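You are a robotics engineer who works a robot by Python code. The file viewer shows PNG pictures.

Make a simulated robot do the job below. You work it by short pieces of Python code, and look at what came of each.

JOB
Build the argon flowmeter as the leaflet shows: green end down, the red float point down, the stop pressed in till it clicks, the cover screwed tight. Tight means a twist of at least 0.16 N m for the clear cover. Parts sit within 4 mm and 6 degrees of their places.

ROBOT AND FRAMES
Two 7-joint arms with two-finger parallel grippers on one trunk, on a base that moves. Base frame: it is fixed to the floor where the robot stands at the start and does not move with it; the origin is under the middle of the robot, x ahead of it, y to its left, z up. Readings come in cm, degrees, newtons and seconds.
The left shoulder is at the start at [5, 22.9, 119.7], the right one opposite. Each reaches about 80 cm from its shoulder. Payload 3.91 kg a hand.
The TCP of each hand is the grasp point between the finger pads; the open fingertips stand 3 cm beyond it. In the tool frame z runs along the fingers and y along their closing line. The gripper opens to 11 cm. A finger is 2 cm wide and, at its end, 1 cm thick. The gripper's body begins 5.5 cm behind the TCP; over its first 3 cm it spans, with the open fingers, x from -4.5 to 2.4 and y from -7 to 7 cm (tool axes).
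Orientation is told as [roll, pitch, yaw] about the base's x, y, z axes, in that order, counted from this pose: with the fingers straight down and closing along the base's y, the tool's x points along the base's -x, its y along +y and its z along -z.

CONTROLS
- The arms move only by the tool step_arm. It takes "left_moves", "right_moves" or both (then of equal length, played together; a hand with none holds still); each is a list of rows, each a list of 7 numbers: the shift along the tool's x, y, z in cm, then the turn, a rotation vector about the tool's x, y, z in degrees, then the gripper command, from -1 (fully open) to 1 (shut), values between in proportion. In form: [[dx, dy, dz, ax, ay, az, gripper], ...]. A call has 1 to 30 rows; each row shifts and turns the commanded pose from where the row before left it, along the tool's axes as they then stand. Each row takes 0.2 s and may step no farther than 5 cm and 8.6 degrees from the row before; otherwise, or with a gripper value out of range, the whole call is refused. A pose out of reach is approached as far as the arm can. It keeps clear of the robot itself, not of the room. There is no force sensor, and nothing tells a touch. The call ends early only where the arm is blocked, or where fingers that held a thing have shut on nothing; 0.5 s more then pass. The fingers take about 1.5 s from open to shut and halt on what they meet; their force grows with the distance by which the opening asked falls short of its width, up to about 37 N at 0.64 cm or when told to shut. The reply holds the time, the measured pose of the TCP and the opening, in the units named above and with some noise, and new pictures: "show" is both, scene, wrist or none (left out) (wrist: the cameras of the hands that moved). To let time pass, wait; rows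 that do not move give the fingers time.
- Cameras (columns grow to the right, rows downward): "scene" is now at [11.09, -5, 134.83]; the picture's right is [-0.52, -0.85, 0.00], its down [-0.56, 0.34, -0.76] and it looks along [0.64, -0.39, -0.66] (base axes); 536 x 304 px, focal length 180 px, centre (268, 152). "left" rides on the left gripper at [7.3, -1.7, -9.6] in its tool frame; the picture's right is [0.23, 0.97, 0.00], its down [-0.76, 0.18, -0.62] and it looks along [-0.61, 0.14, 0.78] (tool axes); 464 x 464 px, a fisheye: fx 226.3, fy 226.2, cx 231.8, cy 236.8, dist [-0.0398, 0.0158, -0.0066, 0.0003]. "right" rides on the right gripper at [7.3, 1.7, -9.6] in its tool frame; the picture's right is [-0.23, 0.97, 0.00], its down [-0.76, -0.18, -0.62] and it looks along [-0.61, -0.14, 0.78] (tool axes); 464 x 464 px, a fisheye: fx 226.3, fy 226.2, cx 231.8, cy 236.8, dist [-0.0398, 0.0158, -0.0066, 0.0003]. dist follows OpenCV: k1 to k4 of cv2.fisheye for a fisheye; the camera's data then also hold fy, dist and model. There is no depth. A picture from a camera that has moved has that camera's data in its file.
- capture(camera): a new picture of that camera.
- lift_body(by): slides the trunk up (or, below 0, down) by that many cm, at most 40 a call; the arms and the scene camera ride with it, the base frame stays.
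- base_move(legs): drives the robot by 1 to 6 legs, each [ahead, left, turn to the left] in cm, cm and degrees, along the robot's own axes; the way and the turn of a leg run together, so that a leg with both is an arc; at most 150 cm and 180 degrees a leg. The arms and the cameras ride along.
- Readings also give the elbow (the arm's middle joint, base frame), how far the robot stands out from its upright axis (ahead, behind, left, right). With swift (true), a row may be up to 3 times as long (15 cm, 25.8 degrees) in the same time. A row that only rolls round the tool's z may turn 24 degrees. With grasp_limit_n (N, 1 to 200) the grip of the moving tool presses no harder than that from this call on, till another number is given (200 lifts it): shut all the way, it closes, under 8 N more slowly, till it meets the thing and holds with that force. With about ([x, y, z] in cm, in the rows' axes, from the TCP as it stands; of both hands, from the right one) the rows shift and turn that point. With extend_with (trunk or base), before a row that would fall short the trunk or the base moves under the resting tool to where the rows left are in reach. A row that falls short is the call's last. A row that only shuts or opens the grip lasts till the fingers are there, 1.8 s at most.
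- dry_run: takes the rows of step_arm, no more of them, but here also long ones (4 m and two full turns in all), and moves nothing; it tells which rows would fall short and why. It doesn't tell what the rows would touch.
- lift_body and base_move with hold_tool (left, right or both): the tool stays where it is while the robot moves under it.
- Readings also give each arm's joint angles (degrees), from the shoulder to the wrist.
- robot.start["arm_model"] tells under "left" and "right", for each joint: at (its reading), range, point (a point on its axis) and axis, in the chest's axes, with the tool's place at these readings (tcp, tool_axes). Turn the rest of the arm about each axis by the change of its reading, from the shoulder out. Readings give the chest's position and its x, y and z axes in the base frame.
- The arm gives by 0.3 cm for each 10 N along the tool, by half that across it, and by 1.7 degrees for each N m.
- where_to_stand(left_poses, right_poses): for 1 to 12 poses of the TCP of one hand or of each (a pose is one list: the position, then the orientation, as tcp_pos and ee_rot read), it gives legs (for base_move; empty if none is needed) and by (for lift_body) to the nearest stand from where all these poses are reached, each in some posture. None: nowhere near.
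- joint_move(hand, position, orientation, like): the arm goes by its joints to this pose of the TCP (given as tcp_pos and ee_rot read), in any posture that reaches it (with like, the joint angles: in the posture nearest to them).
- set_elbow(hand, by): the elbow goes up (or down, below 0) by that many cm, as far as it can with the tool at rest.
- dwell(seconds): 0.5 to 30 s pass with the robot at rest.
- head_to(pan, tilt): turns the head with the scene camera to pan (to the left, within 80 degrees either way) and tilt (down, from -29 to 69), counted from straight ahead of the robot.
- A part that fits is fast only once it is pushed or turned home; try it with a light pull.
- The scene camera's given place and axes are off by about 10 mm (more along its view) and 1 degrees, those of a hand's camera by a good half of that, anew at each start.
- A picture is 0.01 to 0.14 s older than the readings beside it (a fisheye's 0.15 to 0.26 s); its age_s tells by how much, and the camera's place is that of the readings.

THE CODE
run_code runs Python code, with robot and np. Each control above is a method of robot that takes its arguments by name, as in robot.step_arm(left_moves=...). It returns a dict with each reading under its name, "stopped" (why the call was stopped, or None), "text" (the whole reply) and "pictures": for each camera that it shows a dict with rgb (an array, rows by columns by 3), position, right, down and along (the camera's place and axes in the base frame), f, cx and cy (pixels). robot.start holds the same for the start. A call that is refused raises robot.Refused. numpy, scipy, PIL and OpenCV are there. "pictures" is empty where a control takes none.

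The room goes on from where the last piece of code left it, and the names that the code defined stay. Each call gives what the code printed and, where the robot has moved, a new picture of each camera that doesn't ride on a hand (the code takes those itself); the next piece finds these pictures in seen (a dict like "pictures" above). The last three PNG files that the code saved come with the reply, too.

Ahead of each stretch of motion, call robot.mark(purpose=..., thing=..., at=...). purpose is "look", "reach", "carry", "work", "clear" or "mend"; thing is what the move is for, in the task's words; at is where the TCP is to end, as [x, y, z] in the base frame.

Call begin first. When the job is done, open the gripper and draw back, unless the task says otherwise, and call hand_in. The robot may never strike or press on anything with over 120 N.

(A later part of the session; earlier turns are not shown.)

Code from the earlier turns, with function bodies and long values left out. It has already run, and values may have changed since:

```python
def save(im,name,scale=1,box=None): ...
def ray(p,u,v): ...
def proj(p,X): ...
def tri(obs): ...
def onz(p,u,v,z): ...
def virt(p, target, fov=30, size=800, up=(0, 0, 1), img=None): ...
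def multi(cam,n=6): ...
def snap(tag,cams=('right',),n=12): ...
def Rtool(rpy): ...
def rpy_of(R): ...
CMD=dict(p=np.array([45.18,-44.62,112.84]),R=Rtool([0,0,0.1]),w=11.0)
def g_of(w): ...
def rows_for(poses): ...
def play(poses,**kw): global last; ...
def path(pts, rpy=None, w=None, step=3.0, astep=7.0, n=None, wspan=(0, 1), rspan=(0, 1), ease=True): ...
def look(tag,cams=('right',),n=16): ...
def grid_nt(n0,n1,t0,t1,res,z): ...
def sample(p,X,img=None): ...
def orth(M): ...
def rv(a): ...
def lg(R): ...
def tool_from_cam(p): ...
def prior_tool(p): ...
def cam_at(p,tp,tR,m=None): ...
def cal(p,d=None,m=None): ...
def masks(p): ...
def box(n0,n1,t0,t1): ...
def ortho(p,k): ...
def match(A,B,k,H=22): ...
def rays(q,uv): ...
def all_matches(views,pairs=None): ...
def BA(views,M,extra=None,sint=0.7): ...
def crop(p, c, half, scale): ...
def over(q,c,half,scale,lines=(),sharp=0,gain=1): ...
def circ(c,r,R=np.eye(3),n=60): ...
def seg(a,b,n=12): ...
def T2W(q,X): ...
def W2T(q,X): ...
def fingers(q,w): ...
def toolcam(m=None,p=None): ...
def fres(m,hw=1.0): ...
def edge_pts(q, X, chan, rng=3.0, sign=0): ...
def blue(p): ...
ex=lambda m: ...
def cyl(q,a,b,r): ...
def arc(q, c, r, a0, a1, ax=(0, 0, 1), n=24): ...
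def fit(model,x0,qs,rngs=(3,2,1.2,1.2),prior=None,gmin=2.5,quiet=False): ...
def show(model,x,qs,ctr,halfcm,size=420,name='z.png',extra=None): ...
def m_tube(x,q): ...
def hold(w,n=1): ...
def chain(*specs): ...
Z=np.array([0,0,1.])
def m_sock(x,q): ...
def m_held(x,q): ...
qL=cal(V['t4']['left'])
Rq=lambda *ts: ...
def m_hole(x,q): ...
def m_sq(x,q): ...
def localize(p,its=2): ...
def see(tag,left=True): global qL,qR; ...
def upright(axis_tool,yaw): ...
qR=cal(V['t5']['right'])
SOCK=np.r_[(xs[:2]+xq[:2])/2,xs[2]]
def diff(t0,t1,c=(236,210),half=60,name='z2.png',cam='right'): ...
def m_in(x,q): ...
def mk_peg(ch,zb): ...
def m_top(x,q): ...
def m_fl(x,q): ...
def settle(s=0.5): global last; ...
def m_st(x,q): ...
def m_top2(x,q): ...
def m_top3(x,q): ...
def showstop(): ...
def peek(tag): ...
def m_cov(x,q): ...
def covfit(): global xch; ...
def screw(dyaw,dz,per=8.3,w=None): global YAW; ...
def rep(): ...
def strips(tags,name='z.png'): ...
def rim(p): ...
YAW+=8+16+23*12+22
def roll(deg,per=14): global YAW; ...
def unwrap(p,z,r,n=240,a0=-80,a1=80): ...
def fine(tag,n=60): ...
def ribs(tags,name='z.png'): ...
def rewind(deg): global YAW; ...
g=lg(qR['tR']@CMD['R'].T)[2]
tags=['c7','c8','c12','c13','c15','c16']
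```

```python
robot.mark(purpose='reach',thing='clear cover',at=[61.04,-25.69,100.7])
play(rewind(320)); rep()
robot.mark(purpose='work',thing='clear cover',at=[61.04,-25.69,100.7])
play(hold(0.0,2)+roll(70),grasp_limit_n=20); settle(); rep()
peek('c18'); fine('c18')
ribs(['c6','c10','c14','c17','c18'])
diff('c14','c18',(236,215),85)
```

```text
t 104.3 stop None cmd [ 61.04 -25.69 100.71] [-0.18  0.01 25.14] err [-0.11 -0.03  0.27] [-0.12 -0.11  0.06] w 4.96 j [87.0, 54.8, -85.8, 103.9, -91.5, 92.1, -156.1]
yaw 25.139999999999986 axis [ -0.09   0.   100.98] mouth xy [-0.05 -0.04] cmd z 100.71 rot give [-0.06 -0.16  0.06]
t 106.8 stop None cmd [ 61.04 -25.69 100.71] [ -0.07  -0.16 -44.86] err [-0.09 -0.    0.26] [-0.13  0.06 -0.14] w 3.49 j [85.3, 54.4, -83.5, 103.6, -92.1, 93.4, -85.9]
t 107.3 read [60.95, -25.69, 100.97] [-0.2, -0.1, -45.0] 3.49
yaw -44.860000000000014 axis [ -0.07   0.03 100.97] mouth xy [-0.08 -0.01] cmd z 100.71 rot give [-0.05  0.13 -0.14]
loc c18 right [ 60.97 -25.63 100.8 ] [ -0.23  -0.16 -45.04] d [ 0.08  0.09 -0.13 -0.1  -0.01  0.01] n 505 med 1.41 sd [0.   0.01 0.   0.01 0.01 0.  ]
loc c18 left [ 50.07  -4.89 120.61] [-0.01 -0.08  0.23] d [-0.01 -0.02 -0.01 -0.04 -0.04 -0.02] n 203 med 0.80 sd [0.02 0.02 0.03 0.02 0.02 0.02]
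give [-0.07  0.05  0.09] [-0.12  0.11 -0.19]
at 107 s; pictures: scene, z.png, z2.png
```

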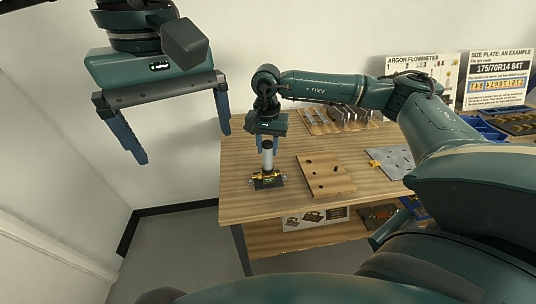

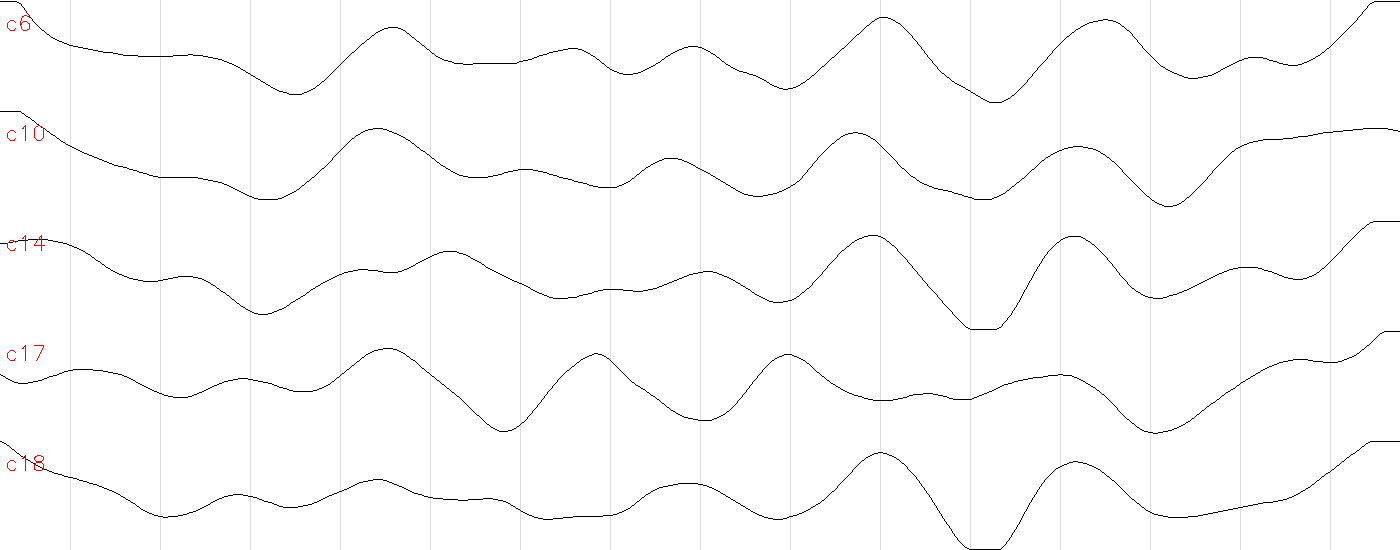

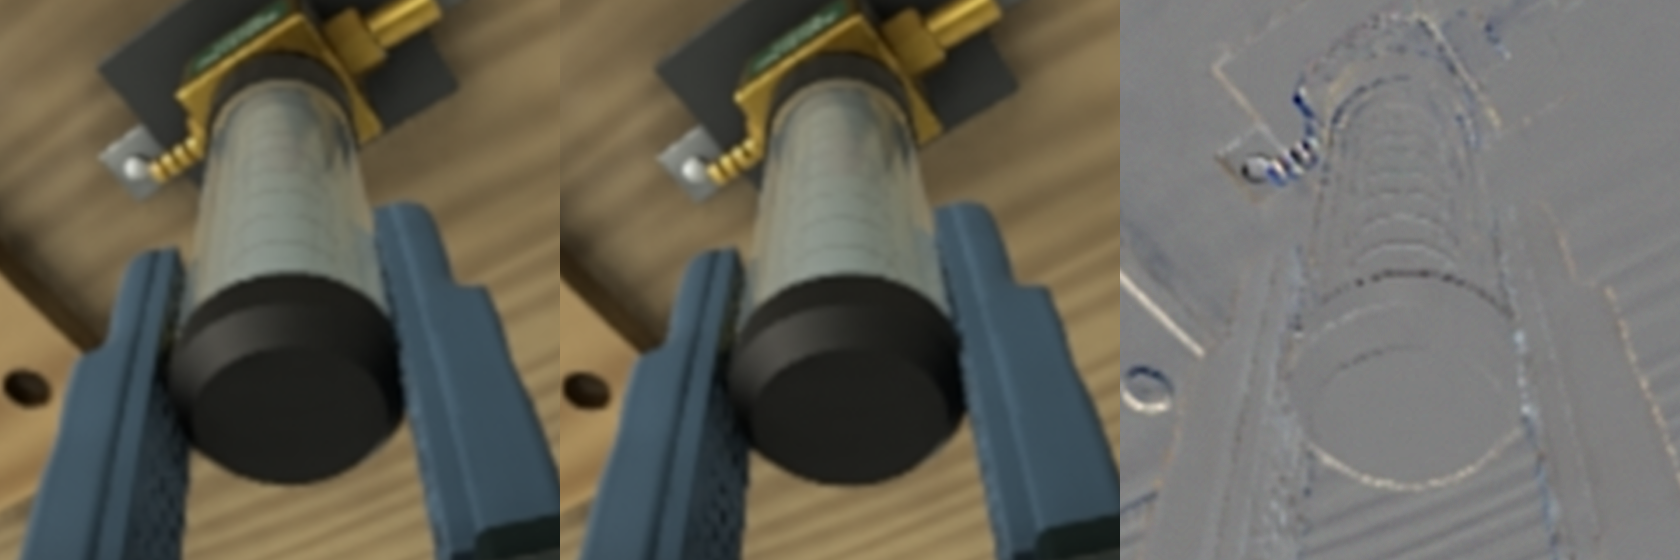

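```python
play(roll(90,per=11.5)); settle(); rep()
peek('c19'); fine('c19')
ribs(['c11','c15','c18','c19'])
diff('c15','c19',(236,215),85)
```

```text
t 109.3 stop None cmd [ 61.04 -25.69 100.71] [   0.16   -0.07 -134.86] err [-0.14 -0.06  0.27] [-0.16 -0.13  0.56] w 3.5 j [84.9, 54.6, -83.1, 103.6, -92.2, 93.6, 3.2]
t 109.8 read [60.9, -25.75, 100.98] [0.0, -0.2, -134.4] 3.5
yaw -134.86 axis [ -0.12  -0.03 100.98] mouth xy [-0.15 -0.05] cmd z 100.71 rot give [0.02 0.2  0.46]
loc c19 right [ 61.12 -25.72 100.8 ] [  -0.1    -0.49 -134.49] d [ 0.34  0.06 -0.12 -0.11  0.26 -0.02] n 337 med 1.40 sd [0.01 0.01 0.   0.01 0.01 0.01]
loc c19 left [ 50.05  -4.89 120.6 ] [-0.01 -0.09  0.23] d [-0.02 -0.03 -0.01 -0.04 -0.04 -0.02] n 218 med 0.90 sd [0.02 0.02 0.03 0.02 0.02 0.02]
give [ 0.09 -0.04  0.09] [-0.11  0.48  0.36]
at 110 s; pictures: scene, z.png, z2.png
```

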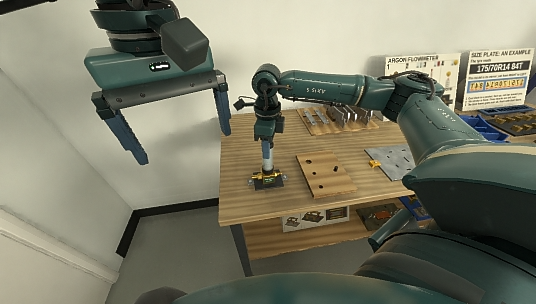

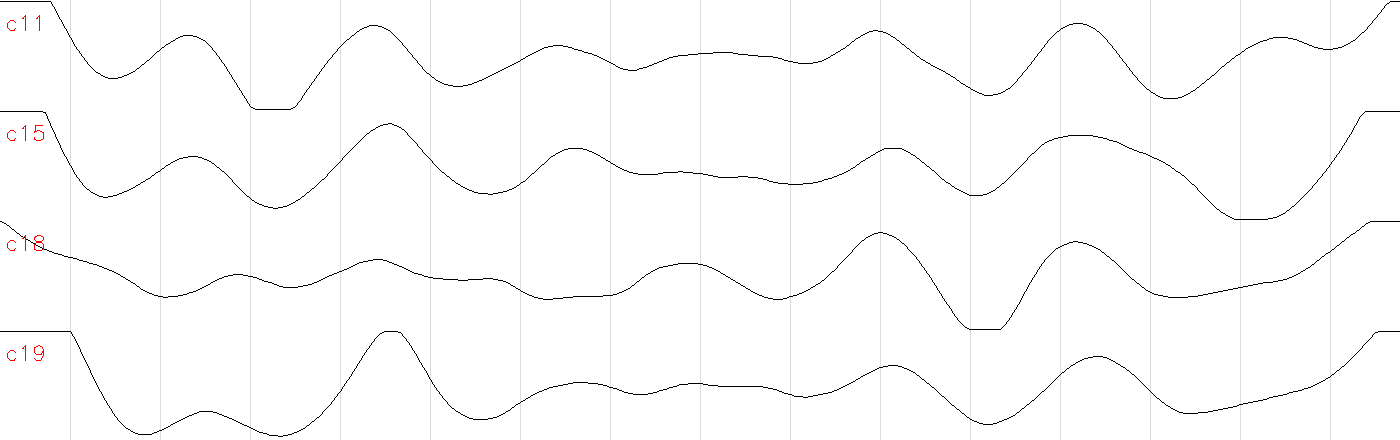

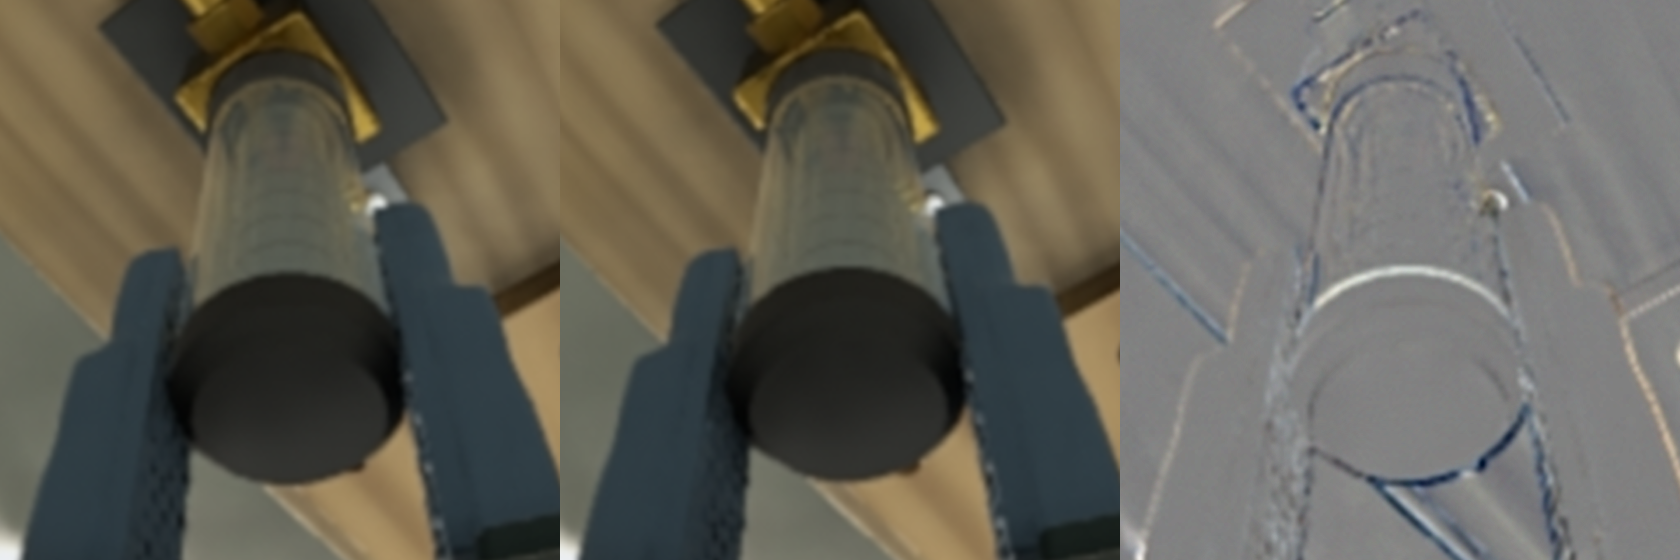

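```python
play(roll(10,per=5)); settle(); rep()
peek('c20'); fine('c20')
ribs(['c15','c19','c20']); strips(['c15','c19','c20'],'z3.png')
diff('c19','c20',(236,215),85)
```

```text
t 110.6 stop None cmd [ 61.04 -25.69 100.71] [   0.17   -0.04 -144.86] err [-0.12 -0.04  0.28] [-0.17 -0.06  0.76] w 3.57 j [84.7, 54.6, -82.7, 103.6, -92.3, 93.8, 13.1]
t 111.1 read [60.92, -25.73, 100.99] [0.0, -0.1, -144.1] 3.55
yaw -144.86 axis [ -0.1   -0.01 100.99] mouth xy [-0.11 -0.02] cmd z 100.71 rot give [0.11 0.15 0.76]
loc c20 right [ 61.12 -25.73 100.79] [  -0.04   -0.38 -144.23] d [ 0.26 -0.02 -0.11 -0.09  0.24 -0.05] n 384 med 1.46 sd [0.01 0.01 0.   0.01 0.01 0.  ]
loc c20 left [ 50.07  -4.86 120.59] [-0.03 -0.08  0.23] d [-0.02 -0.02 -0.02 -0.04 -0.05 -0.02] n 219 med 0.90 sd [0.02 0.02 0.03 0.02 0.02 0.02]
give [ 0.08 -0.05  0.08] [-0.02  0.39  0.63]
at 111 s; pictures: scene, z.png, z3.png, z2.png
```

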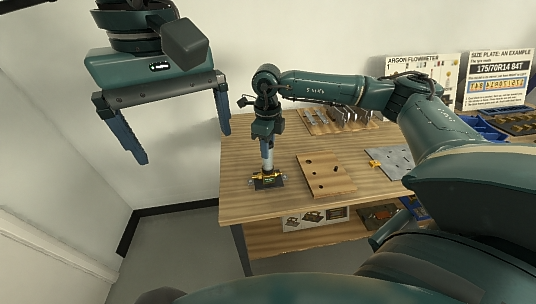

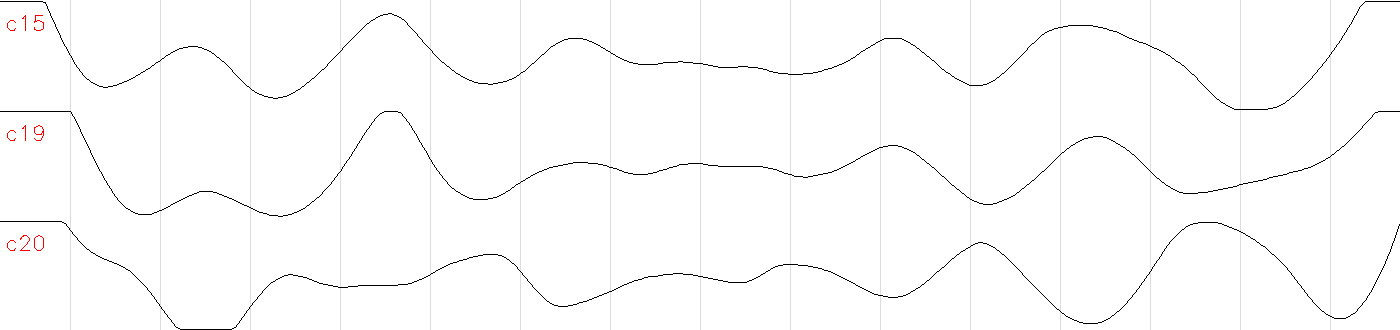

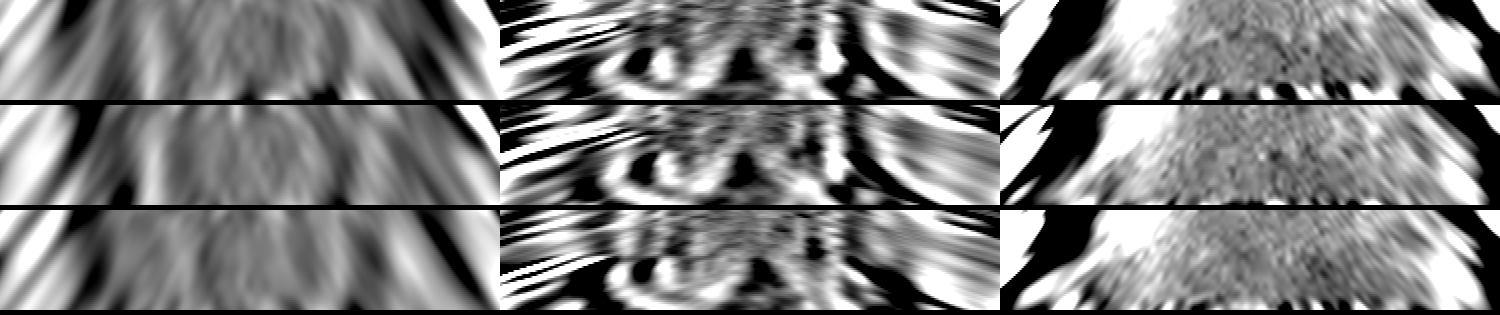

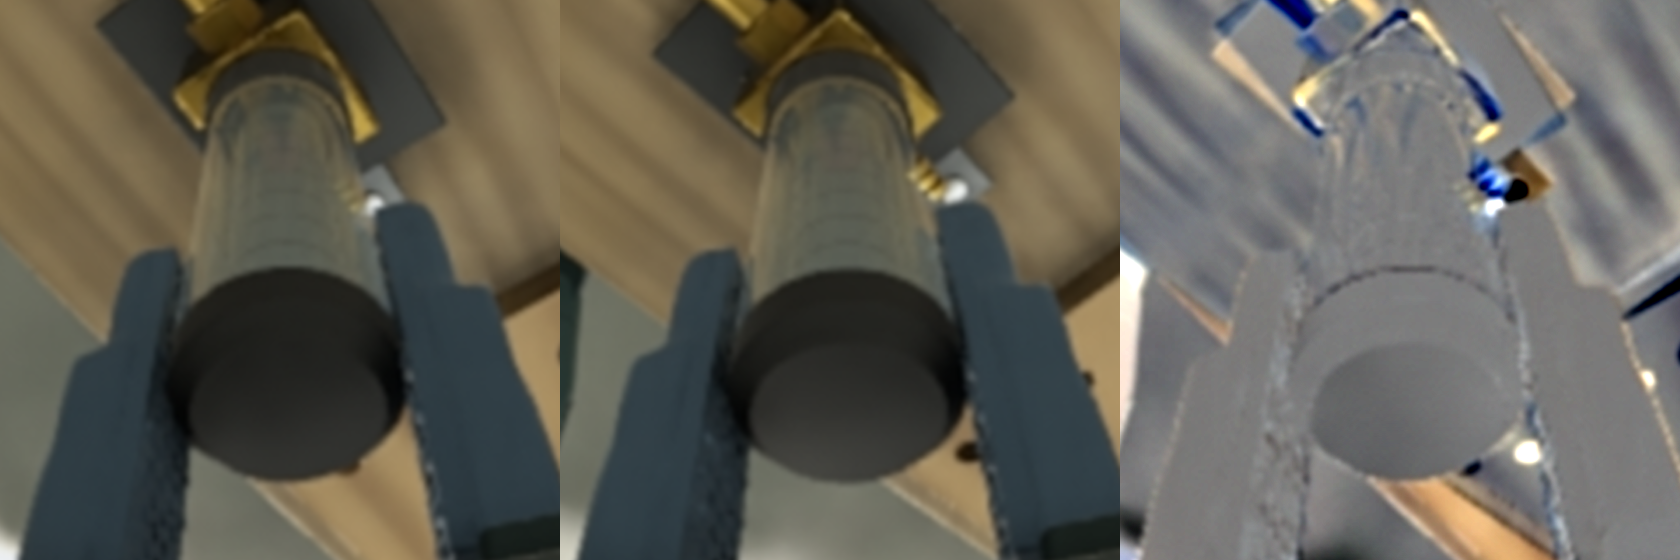

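```python
robot.mark(purpose='clear',thing='clear cover',at=[56,-35,112])
p0=CMD['p'].copy(); ps=hold(5.5); sv=dict(CMD); CMD['w']=5.5
ps+=chain(([p0+4.5*Z],dict(n=3,ease=False,w=7.5)),([p0+10*Z,[56,-35,112]],dict(step=3,w=11)))
CMD.update(sv)
play(ps); settle()
peek('c21')
xe=fit(m_cov,[61.02,-25.72,101.15,1.8,1.76,2.0,0.76],[qR,qL],prior=lambda x:np.r_[x[3]-1.8,x[4]-1.77,x[5]-2,x[6]-.76]*100) if False else None
def m_end(x,q):
    top=x[:3]; bot=np.array([x[3],x[4],x[2]-11.56]); c=cyl(q,bot+2.4*Z,top-1.8*Z,1.76)
    return [(c[0],'BR',0),(c[1],'BR',0),(arc(q,top-.76*Z,1.8,-70,70),'Y',0)]
xe=fit(m_end,[61.02,-25.72,101.15,61.02,-25.72],[qR,qL]); print('mouth depth',xe[2]-11.56-SOCK[2])
show(m_end,xe,[qR,qL],SOCK+4*Z,9,size=650)
save(multi('scene',12)['rgb'],'s.png',7,(215,95,425,215))
```

```text
t 113.8 stop None cmd [ 56. -35. 112.] [   0.17   -0.04 -144.86] err [-0.01  0.04  0.29] [ 0.03 -0.06 -0.04] w 10.99 j [96.1, 69.6, -75.6, 107.0, -81.9, 108.7, 4.0]
t 114.3 read [56.02, -34.95, 112.28] [0.2, -0.2, -144.9] 10.99
loc c21 right [ 56.21 -35.   112.17] [   0.04   -0.4  -145.  ] d [ 0.22 -0.11 -0.18  0.02  0.23 -0.  ] n 438 med 1.44 sd [0.01 0.01 0.01 0.01 0.02 0.  ]
loc c21 left [ 50.09  -4.89 120.6 ] [-0.02 -0.06  0.23] d [-0.02 -0.04  0.   -0.04 -0.03 -0.03] n 299 med 0.97 sd [0.02 0.02 0.02 0.02 0.02 0.02]
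give [0.21 0.   0.17] [-0.1   0.37 -0.14]
fit [ 61.05 -25.78 101.15  61.11 -25.82] sd [0.02 0.02 0.04 0.03 0.07] n 123 mad 0.39
mouth depth -1.2051111340429514
at 114 s; pictures: scene, z.png, s.png
```

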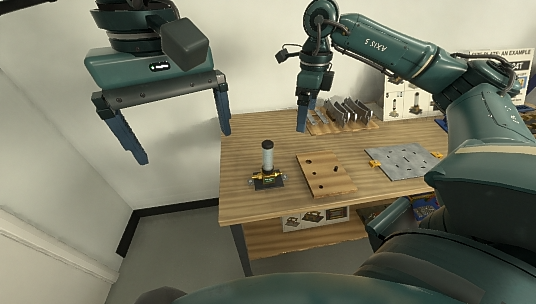

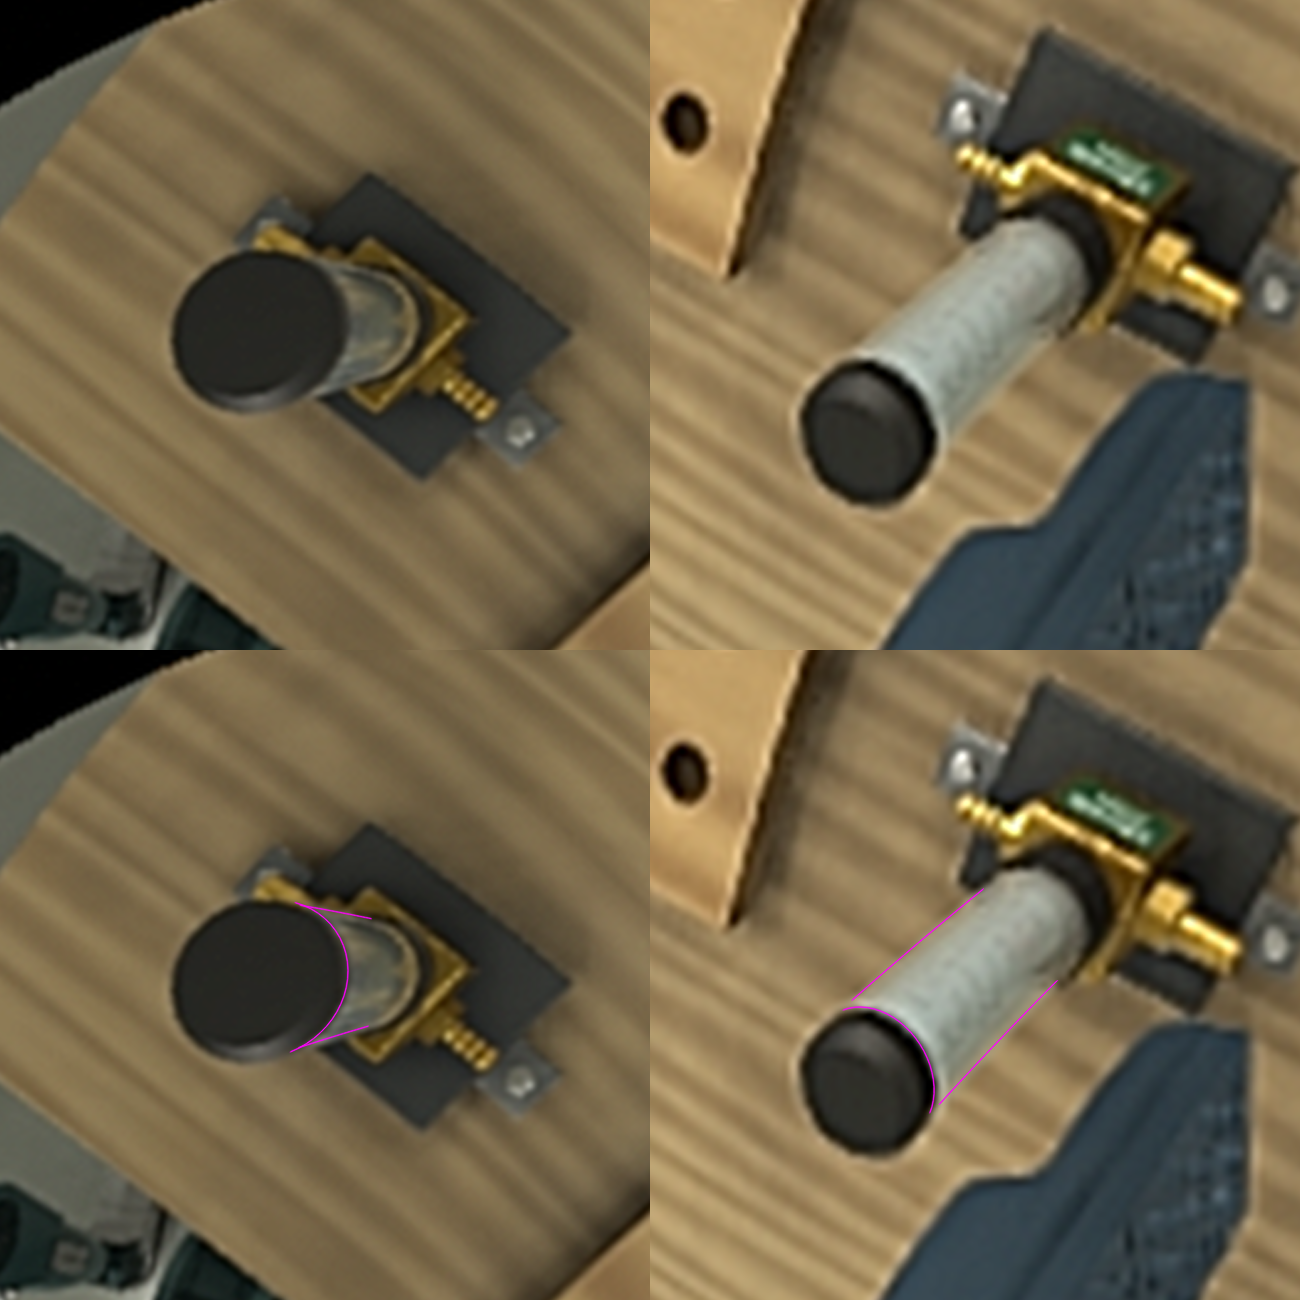

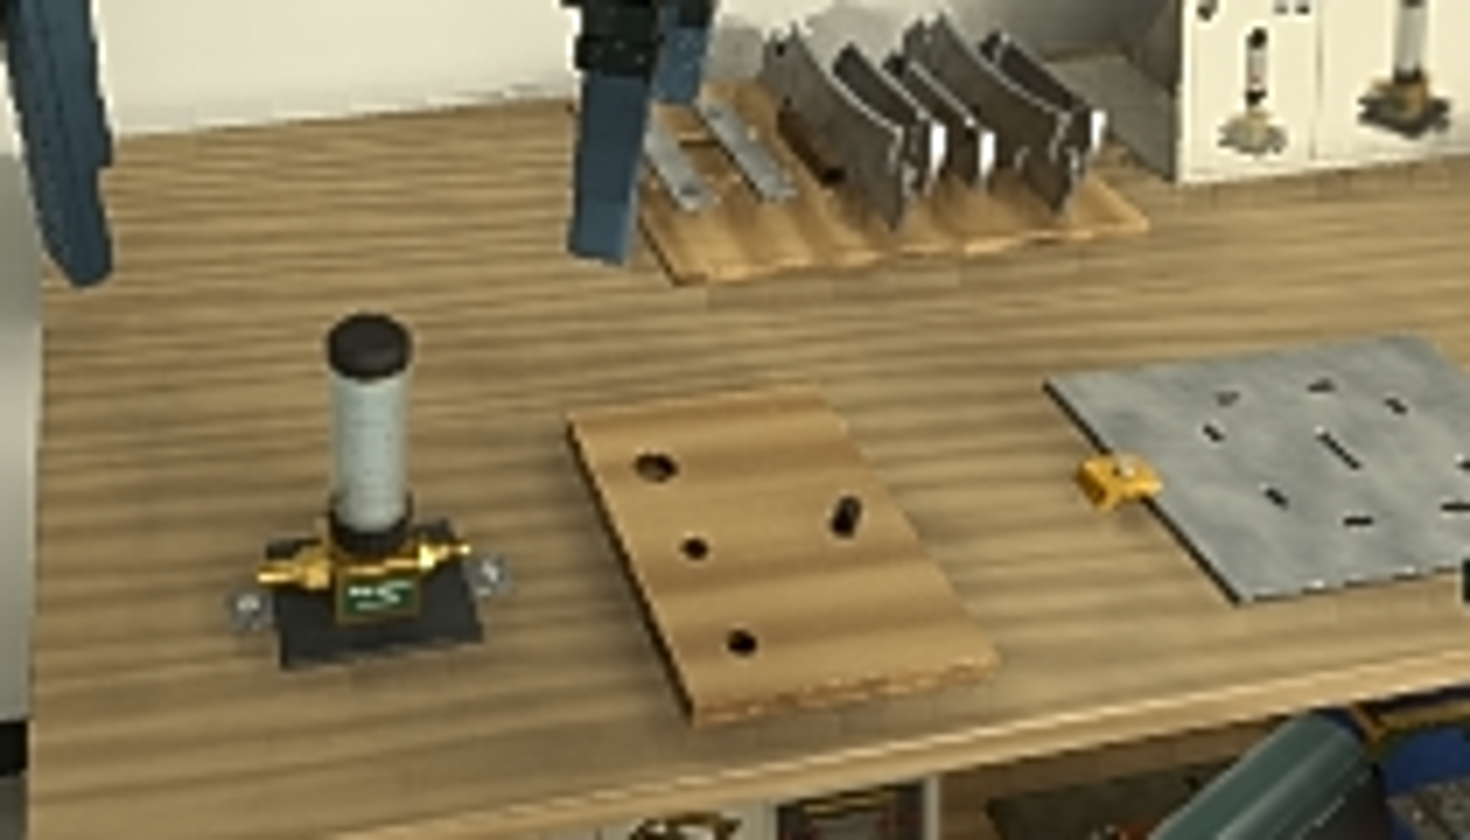

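Request:
hand_in()

```text
Handed in.
```

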